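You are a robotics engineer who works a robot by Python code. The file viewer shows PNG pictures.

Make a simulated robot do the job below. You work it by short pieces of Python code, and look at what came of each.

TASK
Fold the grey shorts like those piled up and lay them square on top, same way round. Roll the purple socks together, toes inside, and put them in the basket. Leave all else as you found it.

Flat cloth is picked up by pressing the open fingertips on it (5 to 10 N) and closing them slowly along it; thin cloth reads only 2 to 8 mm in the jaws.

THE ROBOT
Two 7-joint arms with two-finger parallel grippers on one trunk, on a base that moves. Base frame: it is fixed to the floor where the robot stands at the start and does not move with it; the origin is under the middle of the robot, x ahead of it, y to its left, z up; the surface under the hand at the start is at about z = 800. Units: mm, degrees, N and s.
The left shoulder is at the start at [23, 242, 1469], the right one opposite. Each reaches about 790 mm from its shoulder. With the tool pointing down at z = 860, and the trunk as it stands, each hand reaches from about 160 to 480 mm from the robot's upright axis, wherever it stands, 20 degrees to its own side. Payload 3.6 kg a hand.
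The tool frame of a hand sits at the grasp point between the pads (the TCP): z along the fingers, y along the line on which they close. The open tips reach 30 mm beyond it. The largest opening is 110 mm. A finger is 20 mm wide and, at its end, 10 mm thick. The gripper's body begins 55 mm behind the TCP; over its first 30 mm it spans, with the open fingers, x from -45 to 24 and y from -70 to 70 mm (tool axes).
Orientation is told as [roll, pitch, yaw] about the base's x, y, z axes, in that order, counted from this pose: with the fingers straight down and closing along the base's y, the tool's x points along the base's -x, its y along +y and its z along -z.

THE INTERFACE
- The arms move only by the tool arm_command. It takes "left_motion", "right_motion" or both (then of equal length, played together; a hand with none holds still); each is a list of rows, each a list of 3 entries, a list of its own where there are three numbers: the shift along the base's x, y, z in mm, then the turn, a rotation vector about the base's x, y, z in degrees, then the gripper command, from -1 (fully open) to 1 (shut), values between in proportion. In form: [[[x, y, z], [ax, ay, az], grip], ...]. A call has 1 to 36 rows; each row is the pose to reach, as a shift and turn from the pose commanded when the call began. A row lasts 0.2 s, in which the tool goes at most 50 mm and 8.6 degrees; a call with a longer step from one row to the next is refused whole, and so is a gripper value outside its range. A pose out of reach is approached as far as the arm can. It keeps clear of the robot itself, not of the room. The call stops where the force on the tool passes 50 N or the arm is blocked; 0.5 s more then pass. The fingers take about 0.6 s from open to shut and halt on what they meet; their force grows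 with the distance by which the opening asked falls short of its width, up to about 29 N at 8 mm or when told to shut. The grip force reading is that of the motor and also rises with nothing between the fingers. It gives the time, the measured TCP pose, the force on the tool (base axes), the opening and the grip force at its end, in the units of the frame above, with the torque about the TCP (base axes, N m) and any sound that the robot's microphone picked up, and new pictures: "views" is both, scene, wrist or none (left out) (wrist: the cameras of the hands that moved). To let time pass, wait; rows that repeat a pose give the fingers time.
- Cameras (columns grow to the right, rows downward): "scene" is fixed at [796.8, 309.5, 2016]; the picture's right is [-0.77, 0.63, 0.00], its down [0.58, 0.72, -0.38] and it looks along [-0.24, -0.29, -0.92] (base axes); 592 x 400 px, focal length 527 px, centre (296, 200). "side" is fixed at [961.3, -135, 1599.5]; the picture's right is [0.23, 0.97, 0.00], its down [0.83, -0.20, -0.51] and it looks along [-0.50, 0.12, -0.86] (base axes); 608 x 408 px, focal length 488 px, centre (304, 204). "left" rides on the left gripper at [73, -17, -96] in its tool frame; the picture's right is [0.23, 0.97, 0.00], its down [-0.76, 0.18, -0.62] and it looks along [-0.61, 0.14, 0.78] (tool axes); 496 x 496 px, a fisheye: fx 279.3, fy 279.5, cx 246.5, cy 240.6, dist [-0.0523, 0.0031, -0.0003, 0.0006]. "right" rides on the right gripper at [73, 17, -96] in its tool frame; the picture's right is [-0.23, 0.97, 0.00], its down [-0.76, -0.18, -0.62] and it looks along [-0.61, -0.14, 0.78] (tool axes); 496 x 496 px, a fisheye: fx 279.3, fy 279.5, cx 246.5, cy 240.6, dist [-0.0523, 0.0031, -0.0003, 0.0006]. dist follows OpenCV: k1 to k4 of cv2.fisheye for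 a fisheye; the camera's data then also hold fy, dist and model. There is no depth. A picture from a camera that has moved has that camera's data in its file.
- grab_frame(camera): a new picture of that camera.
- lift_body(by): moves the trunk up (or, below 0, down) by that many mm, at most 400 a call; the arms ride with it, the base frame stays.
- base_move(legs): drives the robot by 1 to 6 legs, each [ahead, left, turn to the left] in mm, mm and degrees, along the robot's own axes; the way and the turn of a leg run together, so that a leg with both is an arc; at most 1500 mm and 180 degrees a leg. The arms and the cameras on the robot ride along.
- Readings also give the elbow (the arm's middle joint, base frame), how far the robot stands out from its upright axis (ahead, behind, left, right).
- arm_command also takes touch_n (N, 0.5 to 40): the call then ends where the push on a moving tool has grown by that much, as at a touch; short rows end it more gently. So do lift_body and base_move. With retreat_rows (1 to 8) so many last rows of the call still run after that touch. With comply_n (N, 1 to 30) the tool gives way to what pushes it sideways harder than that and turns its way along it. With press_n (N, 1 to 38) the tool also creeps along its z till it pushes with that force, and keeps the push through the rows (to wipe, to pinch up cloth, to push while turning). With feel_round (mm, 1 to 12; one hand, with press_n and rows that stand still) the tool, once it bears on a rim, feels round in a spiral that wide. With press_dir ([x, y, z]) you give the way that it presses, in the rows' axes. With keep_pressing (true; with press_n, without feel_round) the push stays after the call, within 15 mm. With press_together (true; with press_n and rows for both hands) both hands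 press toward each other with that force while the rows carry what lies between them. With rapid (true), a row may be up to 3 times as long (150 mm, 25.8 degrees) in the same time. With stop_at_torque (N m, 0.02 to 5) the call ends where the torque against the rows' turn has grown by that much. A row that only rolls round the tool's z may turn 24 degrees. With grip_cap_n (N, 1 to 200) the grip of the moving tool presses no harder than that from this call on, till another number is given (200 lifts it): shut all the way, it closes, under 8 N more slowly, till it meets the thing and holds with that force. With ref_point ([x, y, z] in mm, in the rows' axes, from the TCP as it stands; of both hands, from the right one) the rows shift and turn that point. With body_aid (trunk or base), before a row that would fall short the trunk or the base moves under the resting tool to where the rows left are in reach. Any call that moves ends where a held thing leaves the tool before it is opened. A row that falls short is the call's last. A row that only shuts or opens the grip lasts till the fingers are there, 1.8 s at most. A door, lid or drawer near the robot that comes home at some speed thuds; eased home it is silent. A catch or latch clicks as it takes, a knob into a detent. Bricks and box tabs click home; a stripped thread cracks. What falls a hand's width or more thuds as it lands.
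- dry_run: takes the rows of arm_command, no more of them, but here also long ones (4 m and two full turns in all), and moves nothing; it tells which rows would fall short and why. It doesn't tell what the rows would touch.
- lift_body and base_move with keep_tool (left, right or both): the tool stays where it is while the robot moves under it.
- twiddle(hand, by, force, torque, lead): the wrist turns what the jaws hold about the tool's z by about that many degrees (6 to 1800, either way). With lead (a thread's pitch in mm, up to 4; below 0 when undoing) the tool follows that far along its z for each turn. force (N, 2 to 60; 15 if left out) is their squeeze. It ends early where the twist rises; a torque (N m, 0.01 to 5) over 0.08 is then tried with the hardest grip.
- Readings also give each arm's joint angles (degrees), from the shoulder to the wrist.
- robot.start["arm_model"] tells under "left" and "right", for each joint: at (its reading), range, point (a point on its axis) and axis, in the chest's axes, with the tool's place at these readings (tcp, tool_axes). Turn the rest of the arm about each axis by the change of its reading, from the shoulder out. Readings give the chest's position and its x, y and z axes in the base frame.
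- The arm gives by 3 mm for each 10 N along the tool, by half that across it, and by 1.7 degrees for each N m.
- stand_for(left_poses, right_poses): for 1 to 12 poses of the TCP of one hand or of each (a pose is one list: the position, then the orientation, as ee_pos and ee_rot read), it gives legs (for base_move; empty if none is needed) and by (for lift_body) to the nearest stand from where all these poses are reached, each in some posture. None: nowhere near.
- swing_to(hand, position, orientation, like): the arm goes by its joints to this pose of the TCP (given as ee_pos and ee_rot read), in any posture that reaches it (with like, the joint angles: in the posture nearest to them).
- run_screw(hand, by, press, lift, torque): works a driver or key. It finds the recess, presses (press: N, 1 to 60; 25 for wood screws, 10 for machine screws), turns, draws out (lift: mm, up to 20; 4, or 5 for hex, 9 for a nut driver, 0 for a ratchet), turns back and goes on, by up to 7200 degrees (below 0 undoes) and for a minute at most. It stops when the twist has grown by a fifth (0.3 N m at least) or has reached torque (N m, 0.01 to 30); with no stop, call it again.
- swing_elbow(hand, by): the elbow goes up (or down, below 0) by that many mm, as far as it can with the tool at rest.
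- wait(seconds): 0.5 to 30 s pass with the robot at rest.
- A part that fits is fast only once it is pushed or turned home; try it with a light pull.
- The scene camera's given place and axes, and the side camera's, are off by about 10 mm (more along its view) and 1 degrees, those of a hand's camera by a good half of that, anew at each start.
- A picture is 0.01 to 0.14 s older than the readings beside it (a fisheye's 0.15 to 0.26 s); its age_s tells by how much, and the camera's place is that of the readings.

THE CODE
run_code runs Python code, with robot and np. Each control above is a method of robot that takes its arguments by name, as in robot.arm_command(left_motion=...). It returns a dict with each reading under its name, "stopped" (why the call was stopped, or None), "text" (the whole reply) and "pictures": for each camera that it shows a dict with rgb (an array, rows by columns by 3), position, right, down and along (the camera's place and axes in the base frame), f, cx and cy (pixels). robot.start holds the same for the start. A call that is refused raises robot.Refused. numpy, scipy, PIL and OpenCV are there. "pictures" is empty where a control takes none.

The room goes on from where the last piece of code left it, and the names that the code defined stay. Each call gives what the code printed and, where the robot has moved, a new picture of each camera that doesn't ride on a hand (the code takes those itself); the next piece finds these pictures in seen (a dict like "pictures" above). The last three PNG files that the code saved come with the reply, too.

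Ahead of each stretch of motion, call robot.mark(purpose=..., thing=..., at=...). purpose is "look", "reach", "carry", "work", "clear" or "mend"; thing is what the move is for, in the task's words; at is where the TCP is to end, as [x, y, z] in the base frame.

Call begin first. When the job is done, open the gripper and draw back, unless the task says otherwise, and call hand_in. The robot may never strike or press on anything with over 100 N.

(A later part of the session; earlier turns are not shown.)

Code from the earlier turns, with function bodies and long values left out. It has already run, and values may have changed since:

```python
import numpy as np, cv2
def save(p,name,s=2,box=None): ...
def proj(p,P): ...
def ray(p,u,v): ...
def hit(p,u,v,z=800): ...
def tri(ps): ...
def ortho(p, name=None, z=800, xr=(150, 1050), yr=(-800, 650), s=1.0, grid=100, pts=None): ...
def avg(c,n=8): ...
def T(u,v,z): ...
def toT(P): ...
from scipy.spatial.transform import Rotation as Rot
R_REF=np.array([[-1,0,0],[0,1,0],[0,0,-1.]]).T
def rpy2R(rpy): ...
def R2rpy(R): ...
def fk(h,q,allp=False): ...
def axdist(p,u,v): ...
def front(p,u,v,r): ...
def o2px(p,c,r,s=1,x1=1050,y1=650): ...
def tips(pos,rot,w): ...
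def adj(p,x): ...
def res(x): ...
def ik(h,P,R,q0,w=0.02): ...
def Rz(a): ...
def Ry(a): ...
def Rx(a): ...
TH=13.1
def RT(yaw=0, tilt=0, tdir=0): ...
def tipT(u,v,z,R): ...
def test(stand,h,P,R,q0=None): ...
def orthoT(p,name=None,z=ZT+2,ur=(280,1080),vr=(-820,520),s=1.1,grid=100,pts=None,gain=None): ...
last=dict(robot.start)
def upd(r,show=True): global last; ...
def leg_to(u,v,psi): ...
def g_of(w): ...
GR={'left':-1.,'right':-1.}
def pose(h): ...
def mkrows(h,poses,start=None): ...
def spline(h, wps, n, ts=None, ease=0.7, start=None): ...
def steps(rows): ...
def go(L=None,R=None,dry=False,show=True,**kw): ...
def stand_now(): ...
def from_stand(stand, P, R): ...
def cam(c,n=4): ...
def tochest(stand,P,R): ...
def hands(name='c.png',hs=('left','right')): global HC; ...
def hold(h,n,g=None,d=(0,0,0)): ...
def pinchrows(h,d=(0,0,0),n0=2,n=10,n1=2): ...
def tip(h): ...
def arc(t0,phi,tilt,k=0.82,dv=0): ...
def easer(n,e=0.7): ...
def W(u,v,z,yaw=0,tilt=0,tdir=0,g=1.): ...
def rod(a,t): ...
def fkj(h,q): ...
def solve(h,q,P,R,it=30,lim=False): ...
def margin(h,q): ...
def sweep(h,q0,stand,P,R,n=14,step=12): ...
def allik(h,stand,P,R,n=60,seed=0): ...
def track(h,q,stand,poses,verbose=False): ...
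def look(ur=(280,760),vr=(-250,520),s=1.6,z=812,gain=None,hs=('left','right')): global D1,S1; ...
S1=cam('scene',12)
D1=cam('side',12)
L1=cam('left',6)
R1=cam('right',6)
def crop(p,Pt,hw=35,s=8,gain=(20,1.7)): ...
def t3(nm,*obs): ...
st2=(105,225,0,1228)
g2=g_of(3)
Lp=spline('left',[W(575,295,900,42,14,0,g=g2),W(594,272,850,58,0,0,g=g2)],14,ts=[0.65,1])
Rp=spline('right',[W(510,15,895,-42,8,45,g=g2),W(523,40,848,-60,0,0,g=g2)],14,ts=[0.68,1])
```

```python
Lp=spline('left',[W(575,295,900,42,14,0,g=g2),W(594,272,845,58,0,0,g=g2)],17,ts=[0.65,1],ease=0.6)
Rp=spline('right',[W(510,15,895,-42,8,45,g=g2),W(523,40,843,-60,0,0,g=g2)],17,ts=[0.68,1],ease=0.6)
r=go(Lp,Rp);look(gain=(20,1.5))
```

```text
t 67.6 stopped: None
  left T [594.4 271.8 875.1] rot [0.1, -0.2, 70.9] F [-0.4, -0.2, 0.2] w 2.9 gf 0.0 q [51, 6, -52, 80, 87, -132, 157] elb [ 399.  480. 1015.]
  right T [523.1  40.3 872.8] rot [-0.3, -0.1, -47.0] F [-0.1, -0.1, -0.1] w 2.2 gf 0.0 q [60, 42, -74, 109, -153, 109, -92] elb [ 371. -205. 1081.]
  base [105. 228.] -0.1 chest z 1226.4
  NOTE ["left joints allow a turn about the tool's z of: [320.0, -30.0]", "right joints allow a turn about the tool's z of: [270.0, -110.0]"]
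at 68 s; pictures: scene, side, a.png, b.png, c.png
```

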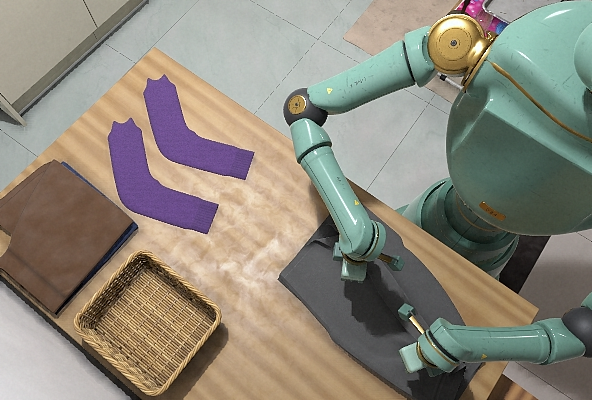

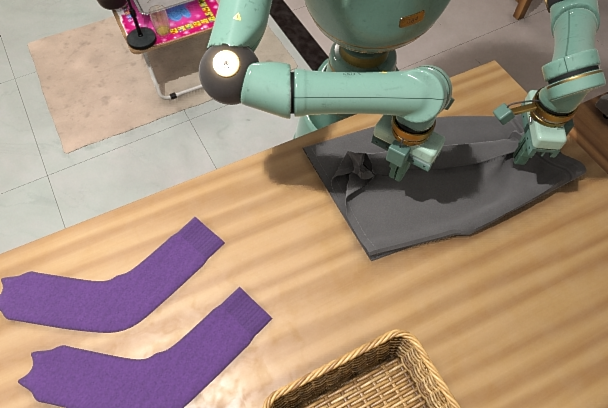

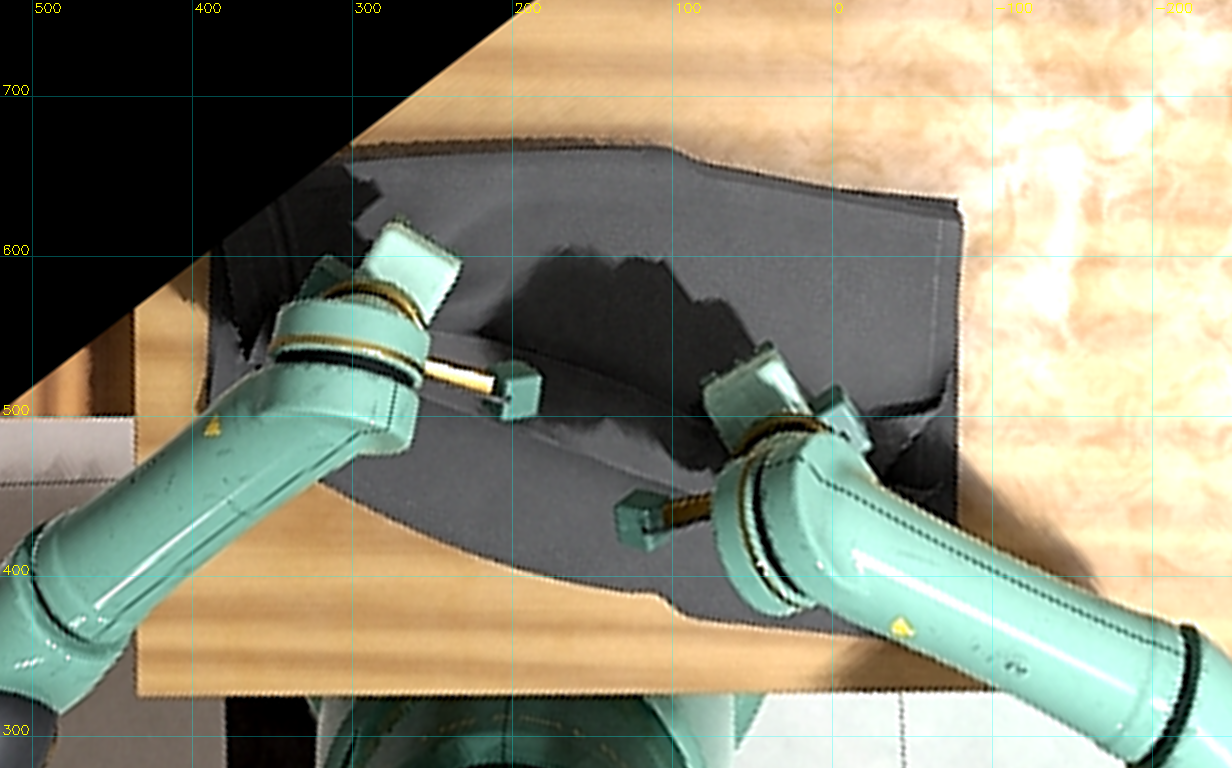

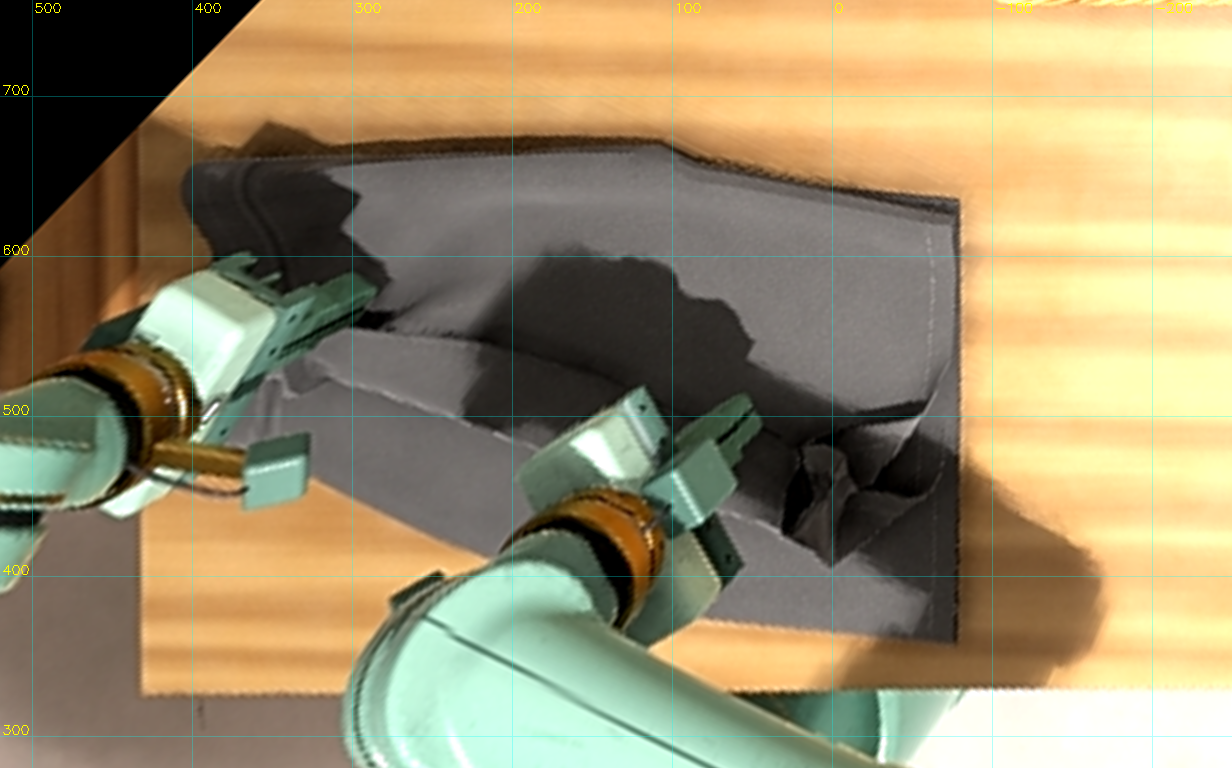

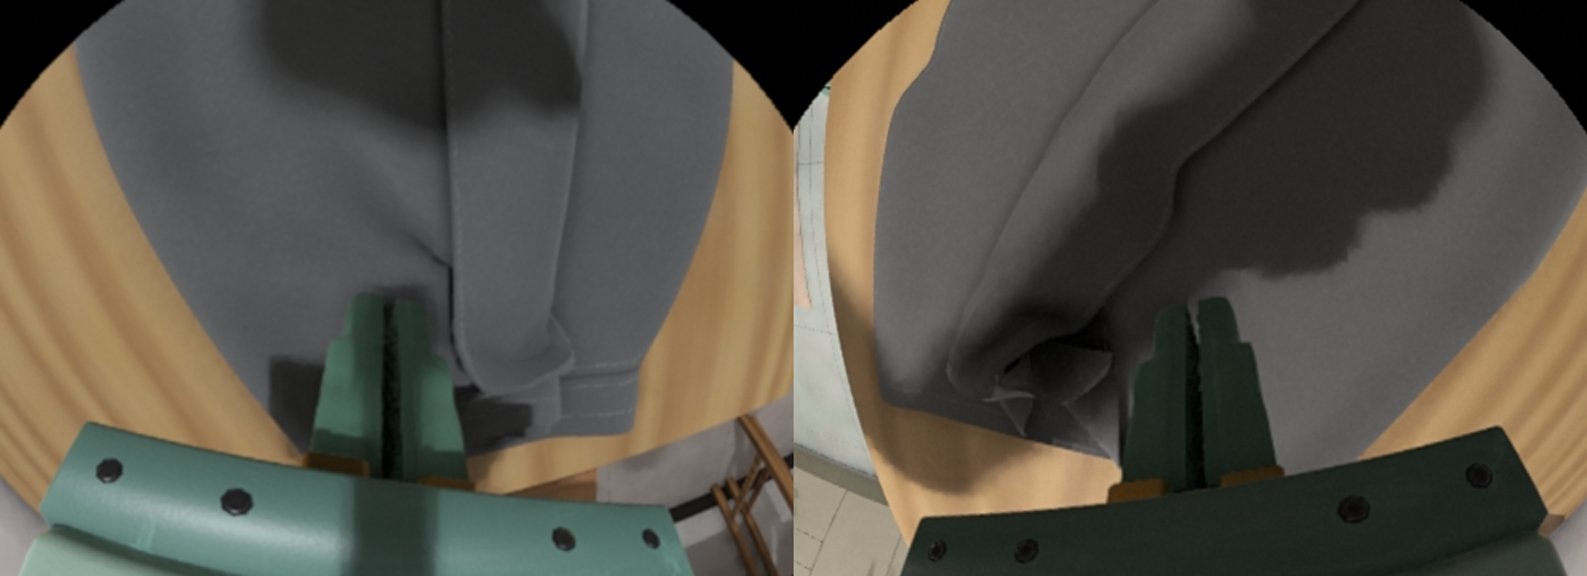

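```python
def spreadrows(h,ang,shift=(0,0,0),n0=5,n=12,w1=110,extra=0):
    P,R=pose(h);g0=GR[h];w0=(1-g0)*55;d=np.array([np.cos(np.radians(ang)),np.sin(np.radians(ang)),0])
    out=[(P+T(*shift)*min(1,(i+1)/3),R,g0) for i in range(n0)];P=P+T(*shift)
    for i in range(n):
        s=(i+1)/n;out.append((P+T(*(d*((w1-w0)/2+extra)*s)),R,g_of(w0+(w1-w0)*s)))
    return out
r=go(spreadrows('left',148,(-4,3,-26)),spreadrows('right',-150,(-11,-7,-26)),press_n=4,press_dir=[0,0,-1])
look(gain=(20,1.5))
```

```text
t 71.4 stopped: None
  left T [545.  302.2 836.1] rot [-0.3, -0.1, 71.2] F [1.7, -3.1, 3.9] w 109.8 gf 0.0 q [42, 14, -53, 93, 83, -129, 158] elb [360. 522. 984.]
  right T [466.5   7.  835.6] rot [0.4, 0.0, -46.7] F [2.1, 3.1, 4.8] w 109.4 gf 0.1 q [51, 51, -75, 118, -156, 100, -86] elb [ 323. -241. 1073.]
  base [105. 228.] -0.1 chest z 1226.5
  NOTE ["left joints allow a turn about the tool's z of: [330.0, -30.0]", "right joints allow a turn about the tool's z of: [260.0, -120.0]"]
at 72 s; pictures: scene, side, a.png, b.png, c.png
```

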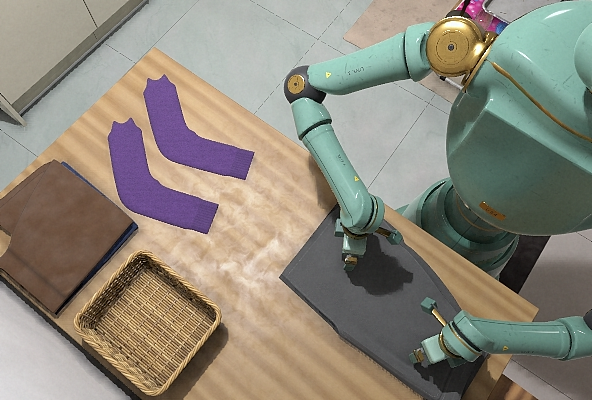

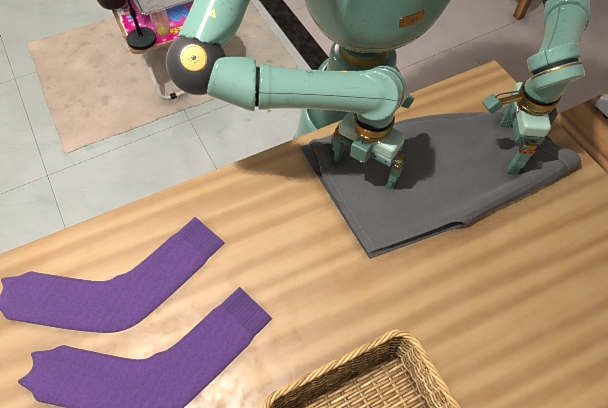

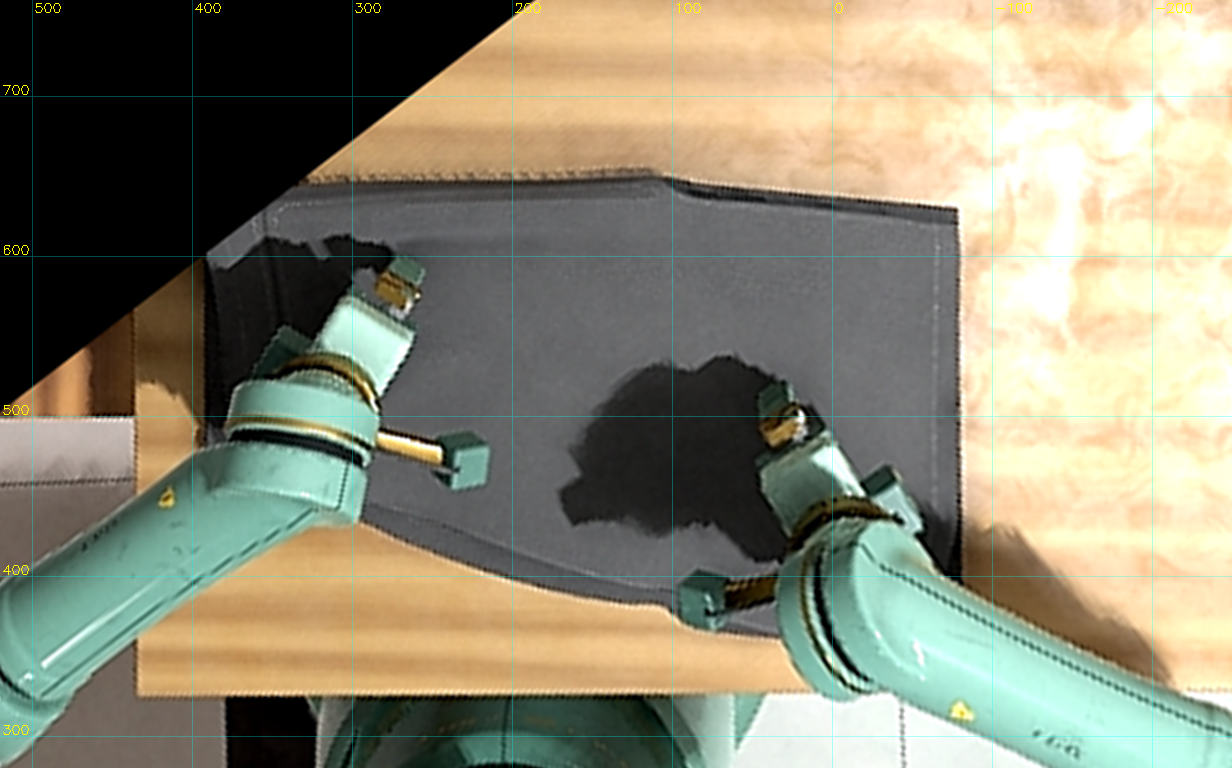

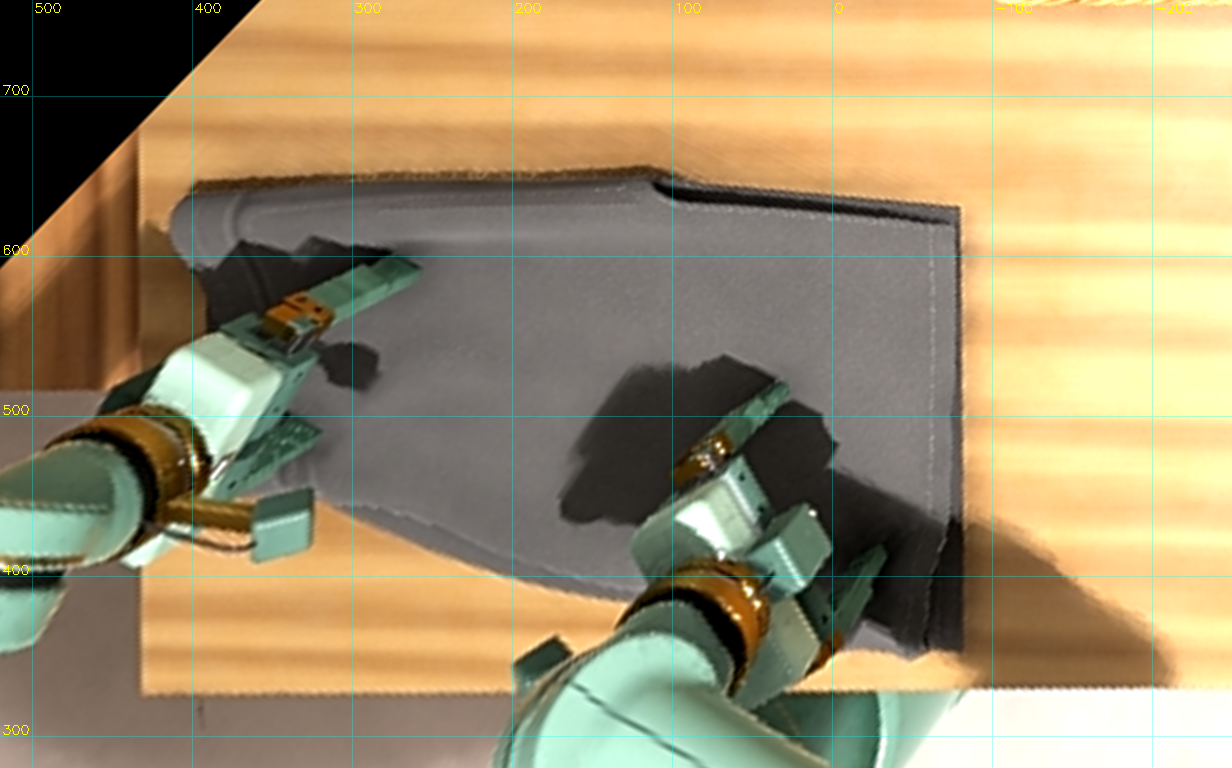

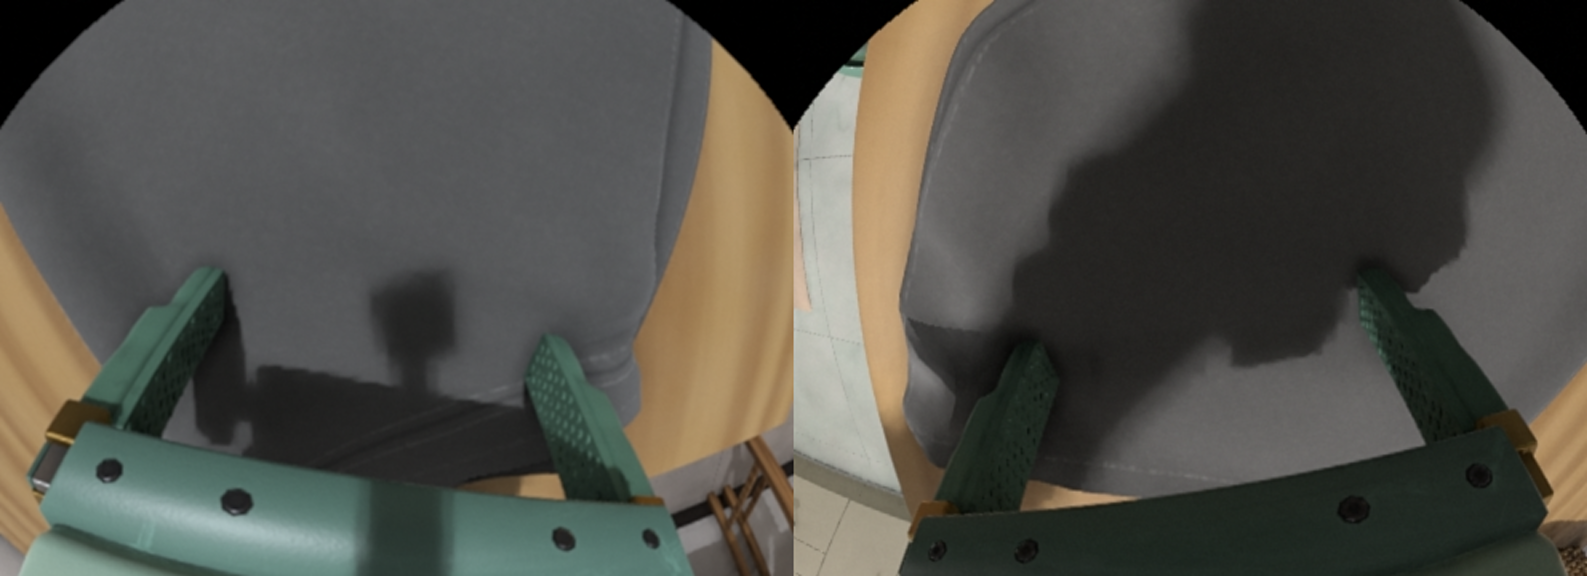

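```python
robot.mark(purpose='clear',thing='grey shorts',at=list(T(466,0,925)))
r=go(spline('left',[W(545,305,895,58,0,g=-1)],6),spline('right',[W(466,0,895,-60,0,g=-1)],6))
look(gain=(20,1.5),ur=(280,720),vr=(-150,470),s=2)
```

```text
t 74.2 stopped: None
  left T [544.6 305.9 923.6] rot [0.1, 0.2, 71.1] F [0.0, 0.1, -0.4] w 110.1 gf 0.1 q [63, 23, -69, 101, 106, -127, 172] elb [ 421.  565. 1071.]
  right T [464.8  -1.  923.2] rot [-0.5, 0.0, -47.1] F [-0.1, -0.1, -0.3] w 109.8 gf 0.1 q [61, 56, -72, 127, -149, 112, -88] elb [ 333. -257. 1116.]
  base [105. 228.] -0.1 chest z 1226.6
  NOTE ["left joints allow a turn about the tool's z of: [360.0, 0.0]", "right joints allow a turn about the tool's z of: [270.0, -100.0]"]
at 74 s; pictures: scene, side, a.png, b.png, c.png
```

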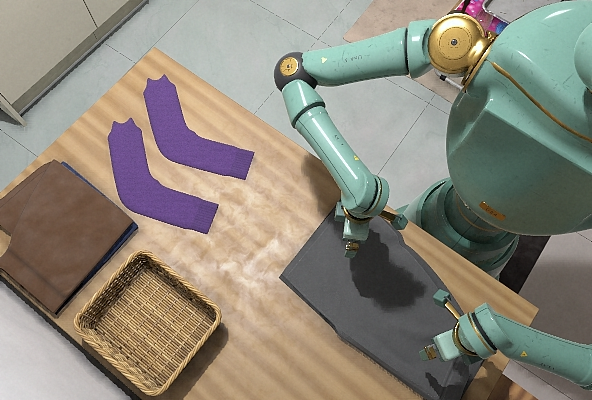

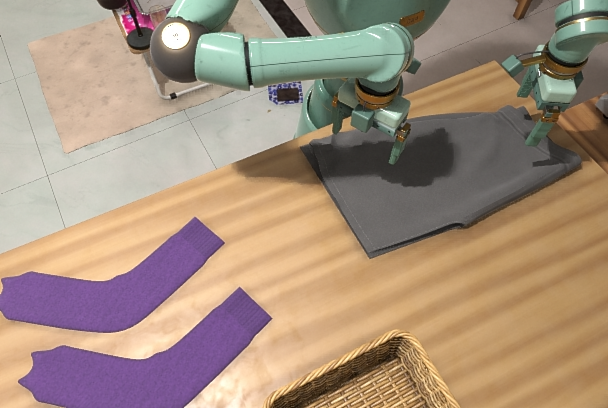

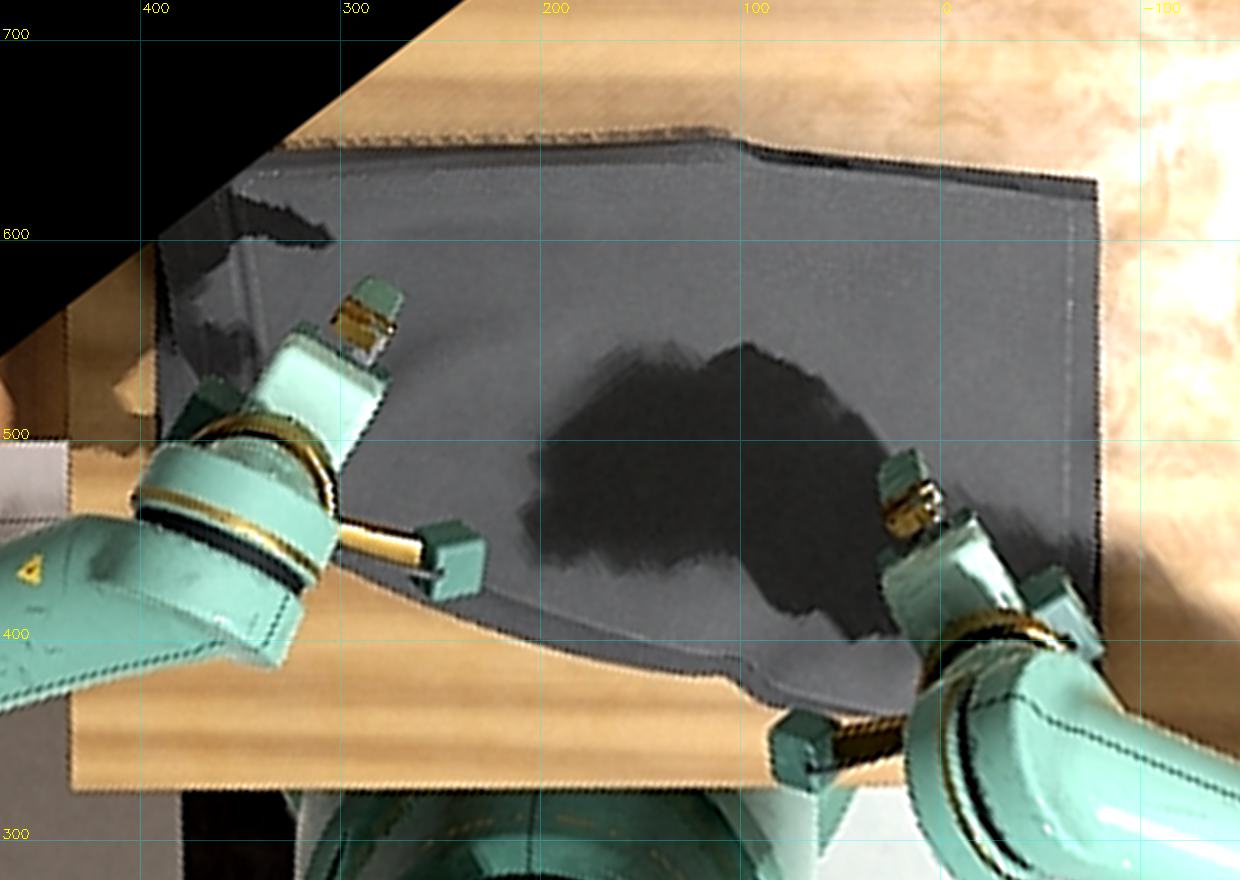

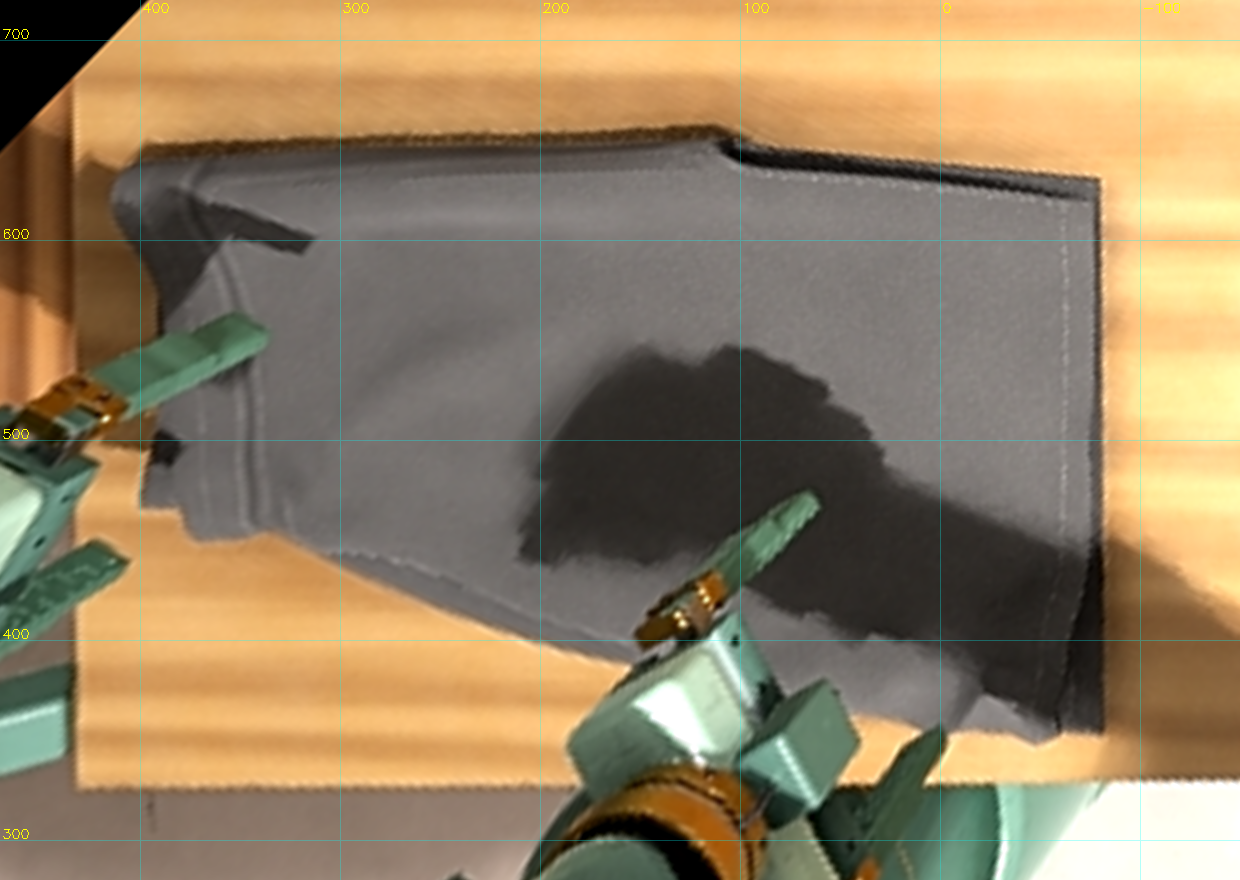

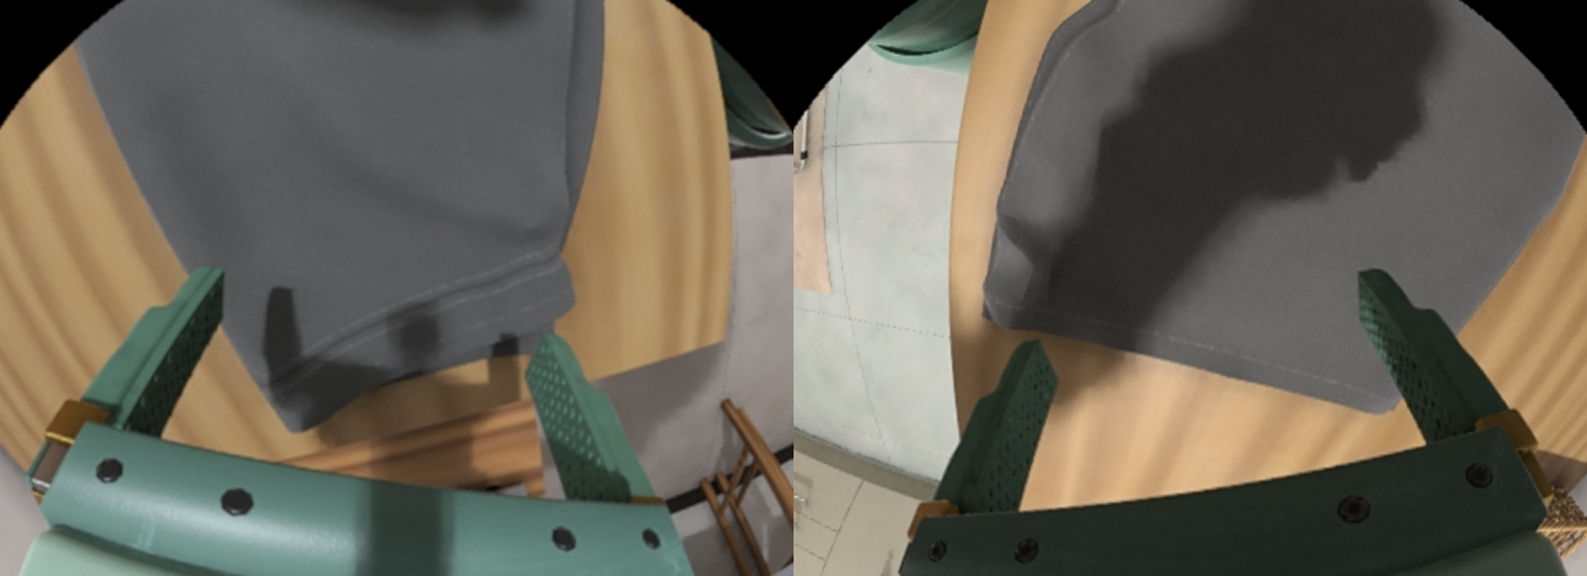

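```python
def Wx(u,v,z,yaw=0,fwd=0,side=0,g=1.):
    # yaw, then lean forward (+u) by fwd, then roll about u so that the fingers point toward +v by side
    R=Rz(TH)@Rx(side)@Ry(-fwd)@Rz(yaw)@R_REF;return (tipT(u,v,z,R),R,g)
def interp(a,b,n):
    rv=Rot.from_matrix(b[1]@a[1].T).as_rotvec()
    return [(a[0]+(b[0]-a[0])*s,Rot.from_rotvec(rv*s).as_matrix()@a[1],a[2]+(b[2]-a[2])*s) for s in np.arange(1,n+1)/n]
def simseq(h,q,seq,n=6,pr=True):
    # seq: list of (stand,pose); interpolates stand and pose together
    res=[];(s0,p0)=seq[0]
    for s1,p1 in seq[1:]:
        ms=[]
        for k,ps in enumerate(interp(p0,p1,n)):
            stn=np.array(s0)+(np.array(s1)-np.array(s0))*(k+1)/n
            o=track(h,q,tuple(stn),[ps])[0];q=o[2];ms.append(o[0] if o[1]<2 else -99)
        res.append((round(min(ms)),np.round(q).astype(int).tolist(),np.round(o[3]).astype(int).tolist()));s0,p0=s1,p1
    if pr:
        for r_ in res: print('   ',h,r_)
    return q,res
sn=stand_now()
cur={h:pose(h)+(1.,) for h in ('left','right')}
for sA,sB in [((150,330,-10,1228),(150,-120,-10,1228)),((150,330,0,1228),(150,-150,0,1228))]:
    print('X',sA,sB)
    simseq('left',last['left_joint angles'],[(sn,cur['left']),(sn,Wx(560,340,900,-60)),(sA,Wx(618,385,806,-179,0,-4)),(sA,Wx(618,150,1040,-179,0,10)),(sB,Wx(618,150,1040,-179,0,10)),(sB,Wx(618,-85,840,-179,0,45))])
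    simseq('right',last['right_joint angles'],[(sn,cur['right']),(sA,Wx(490,380,806,0,18,-4)),(sA,Wx(490,150,1040,0,18,10)),(sB,Wx(490,150,1040,0,18,10)),(sB,Wx(490,-85,840,0,18,45))])
for sA,sB in [((130,200,30,1228),(130,-200,15,1228)),((130,230,20,1228),(130,-150,0,1228))]:
    print('Y',sA,sB)
    simseq('left',last['left_joint angles'],[(sn,cur['left']),(sA,Wx(490,380,806,0,18,-4)),(sA,Wx(490,150,1040,0,18,10)),(sB,Wx(490,150,1040,0,18,10)),(sB,Wx(490,-85,840,0,18,45))])
    simseq('right',last['right_joint angles'],[(sn,cur['right']),(sA,Wx(618,385,806,-179,0,-4)),(sA,Wx(618,150,1040,-179,0,10)),(sB,Wx(618,150,1040,-179,0,10)),(sB,Wx(618,-85,840,-179,0,45))])
```

```text
X (150, 330, -10, 1228) (150, -120, -10, 1228)
    left (22, [70, 29, -75, 101, 107, -117, 47], [426, 596, 1104])
    left (43, [52, 31, -66, 96, 88, -106, -79], [480, 655, 1036])
    left (4, [99, -19, -88, 45, 134, -129, -59], [511, 380, 1241])
    left (22, [109, 66, -99, 116, 133, -122, -77], [449, 347, 1255])
    left (18, [79, -5, -112, 58, 128, -138, -49], [530, 4, 1123])
    right (7, [83, -16, -120, 93, -149, 89, -95], [465, 139, 1143])
    right (3, [116, 46, -105, 141, -123, 80, -114], [354, -163, 1296])
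    right (-20, [103, -43, -90, 61, -133, 97, -112], [413, -176, 1248])
    right (-7, [65, 24, -106, 115, -170, 43, -77], [397, -511, 1064])
X (150, 330, 0, 1228) (150, -150, 0, 1228)
    left (22, [70, 29, -75, 101, 107, -117, 47], [426, 596, 1104])
    left (41, [57, 18, -71, 84, 88, -105, -86], [454, 638, 1040])
    left (-99, [98, -42, -71, 14, 112, -129, -78], [426, 342, 1240])
    left (7, [106, 53, -96, 106, 131, -120, -86], [419, 322, 1257])
    left (9, [75, -14, -108, 48, 118, -140, -58], [484, -11, 1110])
    right (12, [87, -9, -123, 100, -147, 87, -83], [509, 161, 1162])
    right (-6, [113, 61, -102, 150, -128, 89, -113], [383, -172, 1271])
    right (-16, [103, -39, -91, 60, -133, 98, -108], [435, -176, 1251])
    right (-22, [70, 25, -114, 119, -186, 50, -56], [470, -502, 1085])
Y (130, 200, 30, 1228) (130, -200, 15, 1228)
    left (14, [61, 18, -91, 103, 67, -88, 85], [245, 621, 1048])
    left (-9, [104, -32, -90, 84, 117, -117, 123], [372, 398, 1259])
    left (6, [94, 59, -82, 131, 109, -114, 92], [242, 339, 1221])
    left (10, [78, -13, -120, 88, 113, -144, 146], [420, 26, 1117])
    right (12, [76, 13, -96, 67, -132, 92, 59], [578, 128, 1116])
    right (19, [107, 73, -96, 125, -114, 98, 52], [554, -170, 1245])
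    right (-99, [102, -35, -100, 12, -100, 96, 31], [431, -162, 1242])
    right (0, [64, 33, -87, 89, -107, 39, 50], [518, -499, 1079])
Y (130, 230, 20, 1228) (130, -150, 0, 1228)
    left (12, [61, 24, -92, 111, 64, -91, 99], [296, 653, 1051])
    left (-5, [105, -28, -91, 85, 120, -119, 131], [408, 402, 1262])
    left (-2, [109, 73, -98, 146, 112, -114, 108], [308, 380, 1248])
    left (-2, [84, -11, -125, 91, 122, -136, 154], [481, 4, 1143])
    right (13, [77, 3, -98, 59, -131, 92, 52], [542, 137, 1117])
    right (26, [104, 61, -93, 118, -113, 98, 46], [524, -162, 1248])
    right (-99, [104, -42, -98, 17, -98, 96, 28], [403, -164, 1248])
    right (-99, [65, 19, -84, 76, -99, 50, 28], [452, -467, 1068])
at 74 s; pictures: none, as the robot has not moved
```

```python
def shift(s,dv): return (s[0],s[1]+dv,s[2],s[3])
for sA in [(140,320,-10,1228),(140,290,0,1228),(130,350,-20,1228)]:
    sB=shift(sA,-290);print('X',sA,sB)
    simseq('left',last['left_joint angles'],[(sn,cur['left']),(sn,Wx(560,340,900,-60)),(sA,Wx(618,385,806,-179,0,-4)),(sA,Wx(618,280,930,-179,0,15)),(sB,Wx(618,-10,930,-179,0,15)),(sB,Wx(618,-85,840,-179,0,40))])
    simseq('right',last['right_joint angles'],[(sn,cur['right']),(sA,Wx(490,380,806,0,18,-4)),(sA,Wx(490,280,930,0,18,15)),(sB,Wx(490,-10,930,0,18,15)),(sB,Wx(490,-85,840,0,18,40))])
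for sA in [(130,220,25,1228),(130,200,35,1228)]:
    sB=shift(sA,-290);print('Y',sA,sB)
    simseq('left',last['left_joint angles'],[(sn,cur['left']),(sA,Wx(490,380,806,0,18,-4)),(sA,Wx(490,280,930,0,18,15)),(sB,Wx(490,-10,930,0,18,15)),(sB,Wx(490,-85,840,0,18,40))])
    simseq('right',last['right_joint angles'],[(sn,cur['right']),(sA,Wx(618,385,806,-179,0,-4)),(sA,Wx(618,280,930,-179,0,15)),(sB,Wx(618,-10,930,-179,0,15)),(sB,Wx(618,-85,840,-179,0,40))])
```

```text
X (140, 320, -10, 1228) (140, 30, -10, 1228)
    left (22, [70, 29, -75, 101, 107, -117, 47], [426, 596, 1104])
    left (43, [52, 32, -65, 95, 88, -106, -82], [470, 649, 1038])
    left (30, [88, 7, -93, 78, 123, -122, -55], [548, 502, 1177])
    left (30, [88, 7, -93, 78, 123, -122, -55], [548, 212, 1177])
    left (-99, [73, -40, -77, -2, 75, -119, -86], [406, 2, 1144])
    right (7, [81, -16, -118, 89, -150, 90, -99], [451, 133, 1134])
    right (11, [104, 14, -117, 127, -143, 68, -81], [453, -34, 1255])
    right (17, [104, 14, -117, 127, -143, 68, -81], [453, -324, 1255])
    right (9, [51, 49, -85, 121, -143, 43, -120], [279, -462, 1067])
X (140, 290, 0, 1228) (140, 0, 0, 1228)
    left (22, [70, 29, -75, 101, 107, -117, 47], [426, 596, 1104])
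    left (45, [55, 22, -66, 86, 88, -107, -90], [432, 622, 1035])
    left (21, [87, -2, -93, 70, 120, -123, -64], [507, 489, 1174])
    left (21, [87, -2, -93, 70, 120, -123, -64], [507, 199, 1174])
    left (-99, [71, -41, -75, 6, 67, -121, -86], [400, 13, 1140])
    right (10, [83, -13, -119, 91, -148, 91, -91], [488, 143, 1142])
    right (12, [107, 16, -120, 132, -147, 71, -69], [506, -15, 1269])
    right (12, [107, 16, -120, 132, -147, 71, -69], [506, -305, 1269])
    right (-4, [48, 56, -87, 128, -161, 43, -100], [336, -485, 1078])
X (130, 350, -20, 1228) (130, 60, -20, 1228)
    left (22, [70, 29, -75, 101, 107, -117, 47], [426, 596, 1104])
    left (42, [49, 41, -63, 100, 88, -103, -76], [502, 665, 1047])
    left (39, [88, 16, -93, 83, 124, -122, -49], [575, 507, 1178])
    left (39, [88, 16, -93, 83, 124, -122, -49], [575, 217, 1178])
    left (-99, [73, -28, -66, 8, 73, -128, -75], [442, 21, 1130])
    right (4, [79, -19, -117, 85, -150, 88, -109], [400, 128, 1127])
    right (9, [101, 12, -113, 119, -136, 65, -97], [384, -41, 1239])
    right (25, [101, 12, -113, 119, -136, 65, -97], [384, -331, 1239])
    right (24, [74, 39, -106, 110, -122, 30, -125], [267, -435, 1117])
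Y (130, 220, 25, 1228) (130, -70, 25, 1228)
    left (13, [61, 20, -92, 107, 66, -90, 93], [272, 640, 1049])
    left (13, [80, -10, -96, 102, 102, -130, 130], [381, 512, 1139])
    left (13, [80, -10, -96, 102, 102, -130, 130], [381, 222, 1139])
    left (-14, [43, -37, -96, 52, 69, -151, 118], [297, 39, 1040])
    right (13, [77, 9, -97, 65, -132, 92, 56], [563, 131, 1116])
    right (34, [88, 46, -95, 110, -121, 79, 66], [588, -61, 1190])
    right (34, [88, 46, -95, 110, -121, 79, 66], [588, -351, 1190])
    right (31, [62, 67, -90, 109, -99, 33, 46], [517, -463, 1142])
Y (130, 200, 35, 1228) (130, -90, 35, 1228)
    left (14, [61, 12, -91, 99, 68, -87, 81], [229, 608, 1046])
    left (8, [76, -15, -93, 97, 96, -131, 118], [329, 500, 1119])
    left (8, [76, -15, -93, 97, 96, -131, 118], [329, 210, 1119])
    left (-18, [35, -41, -94, 49, 46, -140, 99], [255, 14, 1034])
    right (12, [76, 21, -95, 75, -133, 92, 64], [600, 126, 1116])
    right (26, [90, 58, -98, 118, -123, 76, 74], [617, -61, 1200])
    right (26, [90, 58, -98, 118, -123, 76, 74], [617, -351, 1200])
    right (23, [63, 78, -97, 116, -104, 22, 59], [553, -457, 1172])
at 74 s; pictures: none, as the robot has not moved
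```

```python
orthoT(HC['left'],'a.png',z=815,ur=(420,690),vr=(250,450),s=3.5,grid=50,gain=(20,1.6))
orthoT(D1,'b.png',z=815,ur=(420,690),vr=(250,450),s=3.5,grid=50,gain=(20,1.6))
g55=g_of(56)
Lp=spline('left',[Wx(595,360,900,15,0,0,g55),Wx(617,384,862,0,0,-4,g55)],18,ts=[0.6,1],ease=0.6)
Rp=spline('right',[Wx(465,230,900,-20,22,0,g55),Wx(490,380,850,0,32,-4,g55)],18,ts=[0.6,1],ease=0.6)
go(Lp,Rp,dry=True)
go(Lp+[Wx(617,384,806,0,0,-4,g55)],Rp+[Wx(490,380,811,0,32,-4,g55)],dry=True)
```

```text
{'left_motion': (np.float64(8.3), np.float64(4.9)), 'right_motion': (np.float64(27.5), np.float64(5.2))} every row is in reach
{'left_motion': (np.float64(56.0), np.float64(4.9)), 'right_motion': (np.float64(39.0), np.float64(5.2))} every row is in reach
at 74 s; pictures: scene, side, a.png, b.png
```

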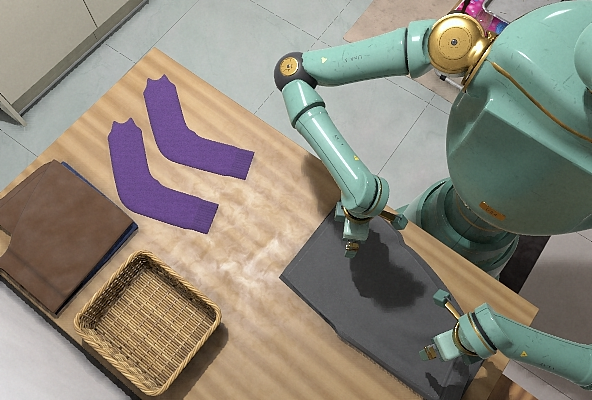

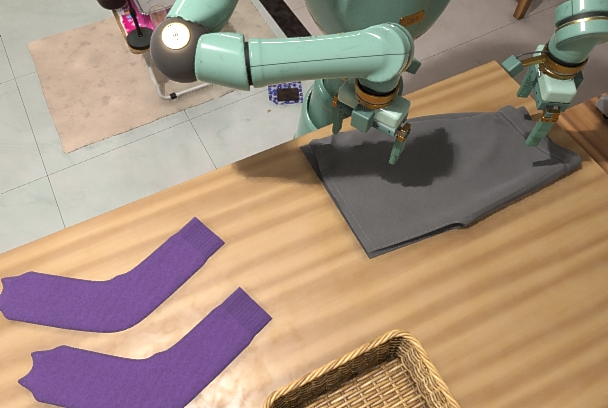

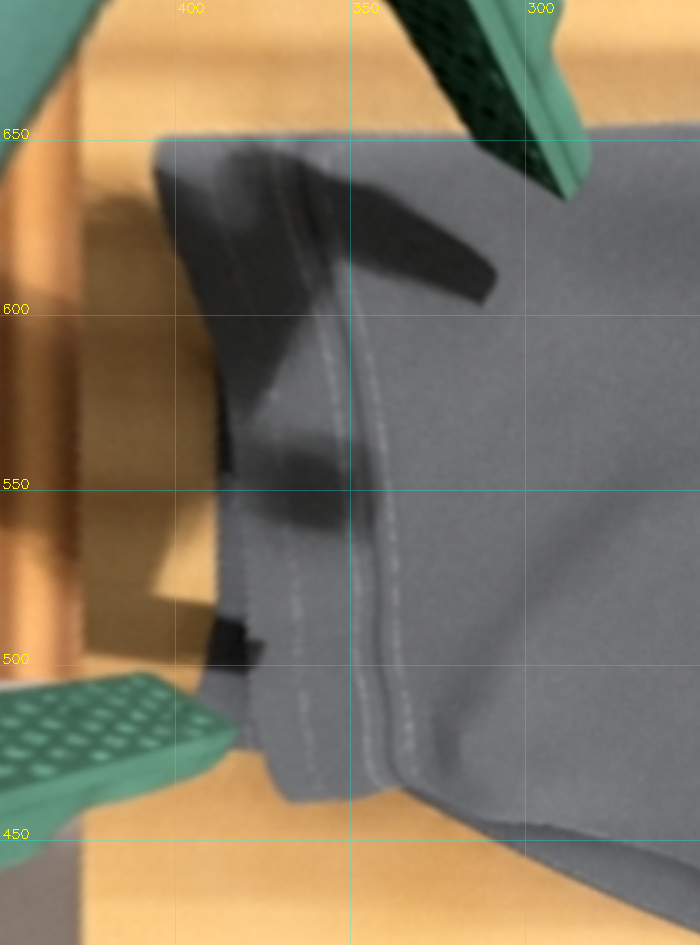

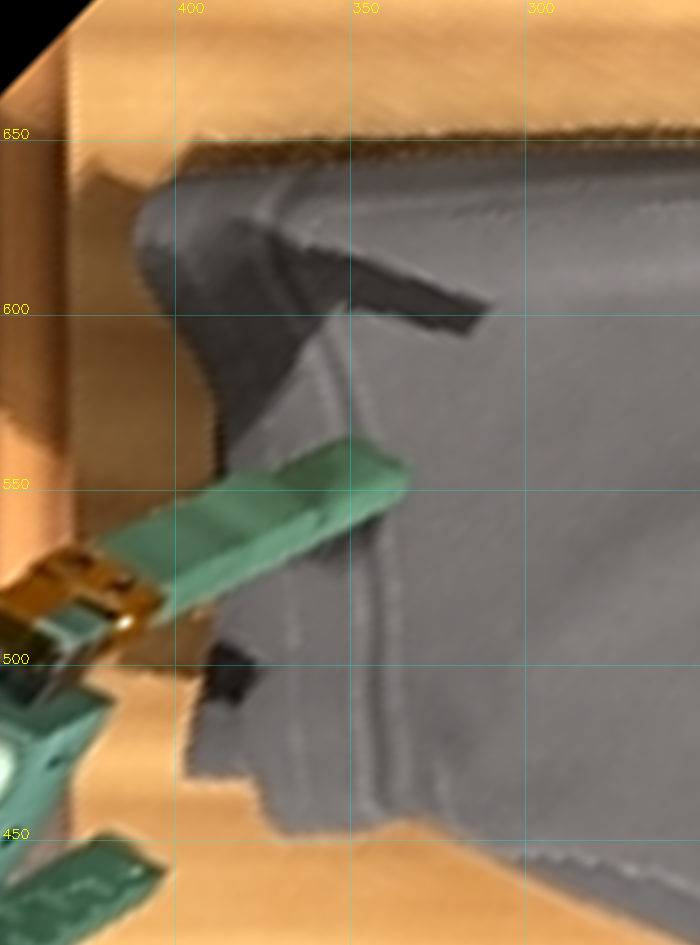

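```python
robot.mark(purpose='reach',thing='grey shorts: waistband',at=list(T(485,373,835)))
Lp=spline('left',[Wx(595,360,905,15,0,0,g55),Wx(613,378,862,0,0,-4,g55)],17,ts=[0.6,1],ease=0.6)
Rp=spline('right',[Wx(462,225,900,-20,26,0,g55),Wx(490,360,872,0,37,-4,g55),Wx(502,373,848,0,37,-4,g55)],17,ts=[0.5,0.85,1],ease=0.6)
go(Lp,Rp,dry=True)
r=go(Lp,Rp);hands()
```

```text
{'left_motion': (np.float64(8.9), np.float64(5.2)), 'right_motion': (np.float64(35.8), np.float64(6.9))} every row is in reach
t 78.0 stopped: None
  left T [613.1 380.2 891.8] rot [-3.8, -0.1, 12.8] F [-0.1, -0.3, 0.0] w 56.0 gf 0.0 q [53, 24, -50, 87, 96, -124, 88] elb [ 393.  576. 1037.]
  right T [484.  374.5 870.7] rot [-4.9, -37.1, 16.0] F [0.0, 0.1, -0.2] w 55.7 gf 0.2 q [84, -24, -119, 82, -164, 102, -93] elb [ 431.  133. 1149.]
  base [105. 228.] -0.1 chest z 1226.4
  NOTE ["left joints allow a turn about the tool's z of: [260.0, -80.0]", "right joints allow a turn about the tool's z of: [260.0, -80.0]"]
at 78 s; pictures: scene, side, c.png
```

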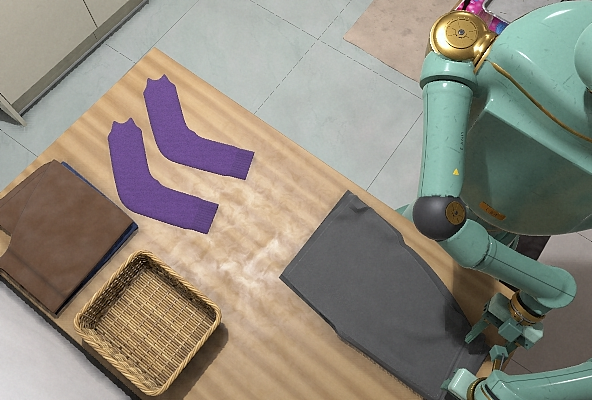

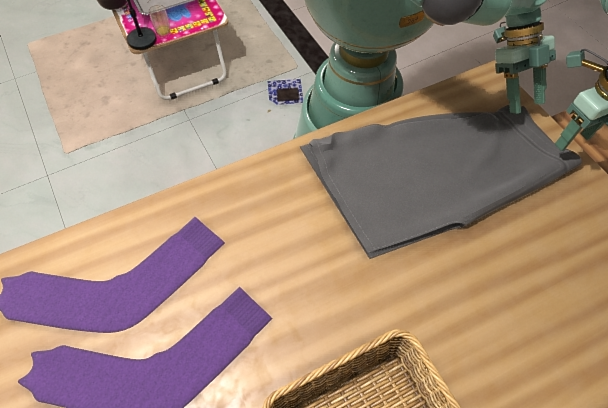

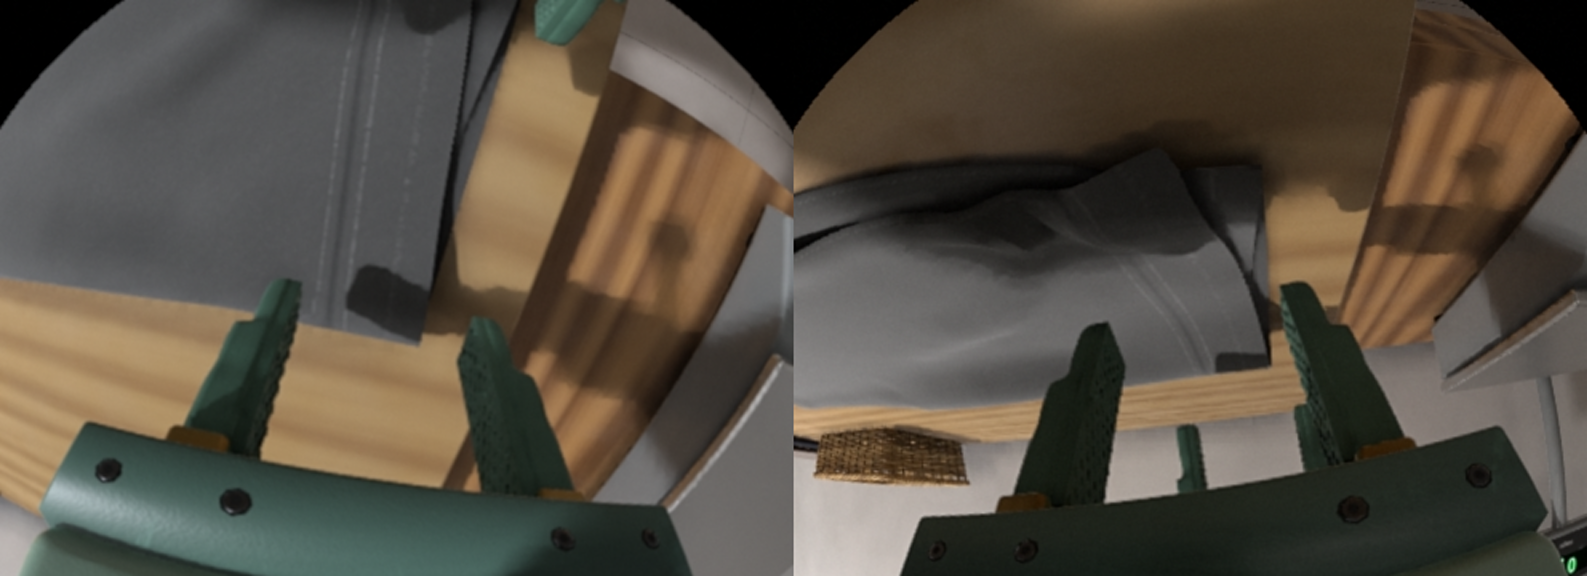

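```python
Lp=spline('left',[Wx(613,378,813,0,0,-4,g55)],5);Rp=spline('right',[Wx(503,374,819,0,37,-4,g55)],5)
Lp+=[Lp[-1]]*3;Rp+=[Rp[-1]]*3
r=go(Lp,Rp,press_n=7,press_dir=[0,0,-1]);hands()
```

```text
t 78.9 stopped: None
  left T [613.2 381.  868.4] rot [-3.8, -0.1, 12.8] F [-0.4, -0.6, 0.0] w 56.0 gf 0.1 q [51, 24, -50, 85, 91, -121, 84] elb [ 387.  571. 1027.]
  right T [484.8 373.3 863.1] rot [-4.8, -36.7, 15.9] F [0.3, 0.1, -0.3] w 55.7 gf 0.0 q [83, -23, -120, 81, -164, 100, -93] elb [ 431.  131. 1144.]
  base [105. 228.] -0.1 chest z 1226.4
  NOTE ['right hand out of reach, approached as far as the arm can: row 2 (row 2: joint 2, 5 at its end (1 is at the shoulder); short by 4.0 mm and 0.0 degrees)', "left joints allow a turn about the tool's z of: [250.0, -80.0]", "right joints allow a turn about the tool's z of: [260.0, -70.0]"]
at 79 s; pictures: scene, side, c.png
```

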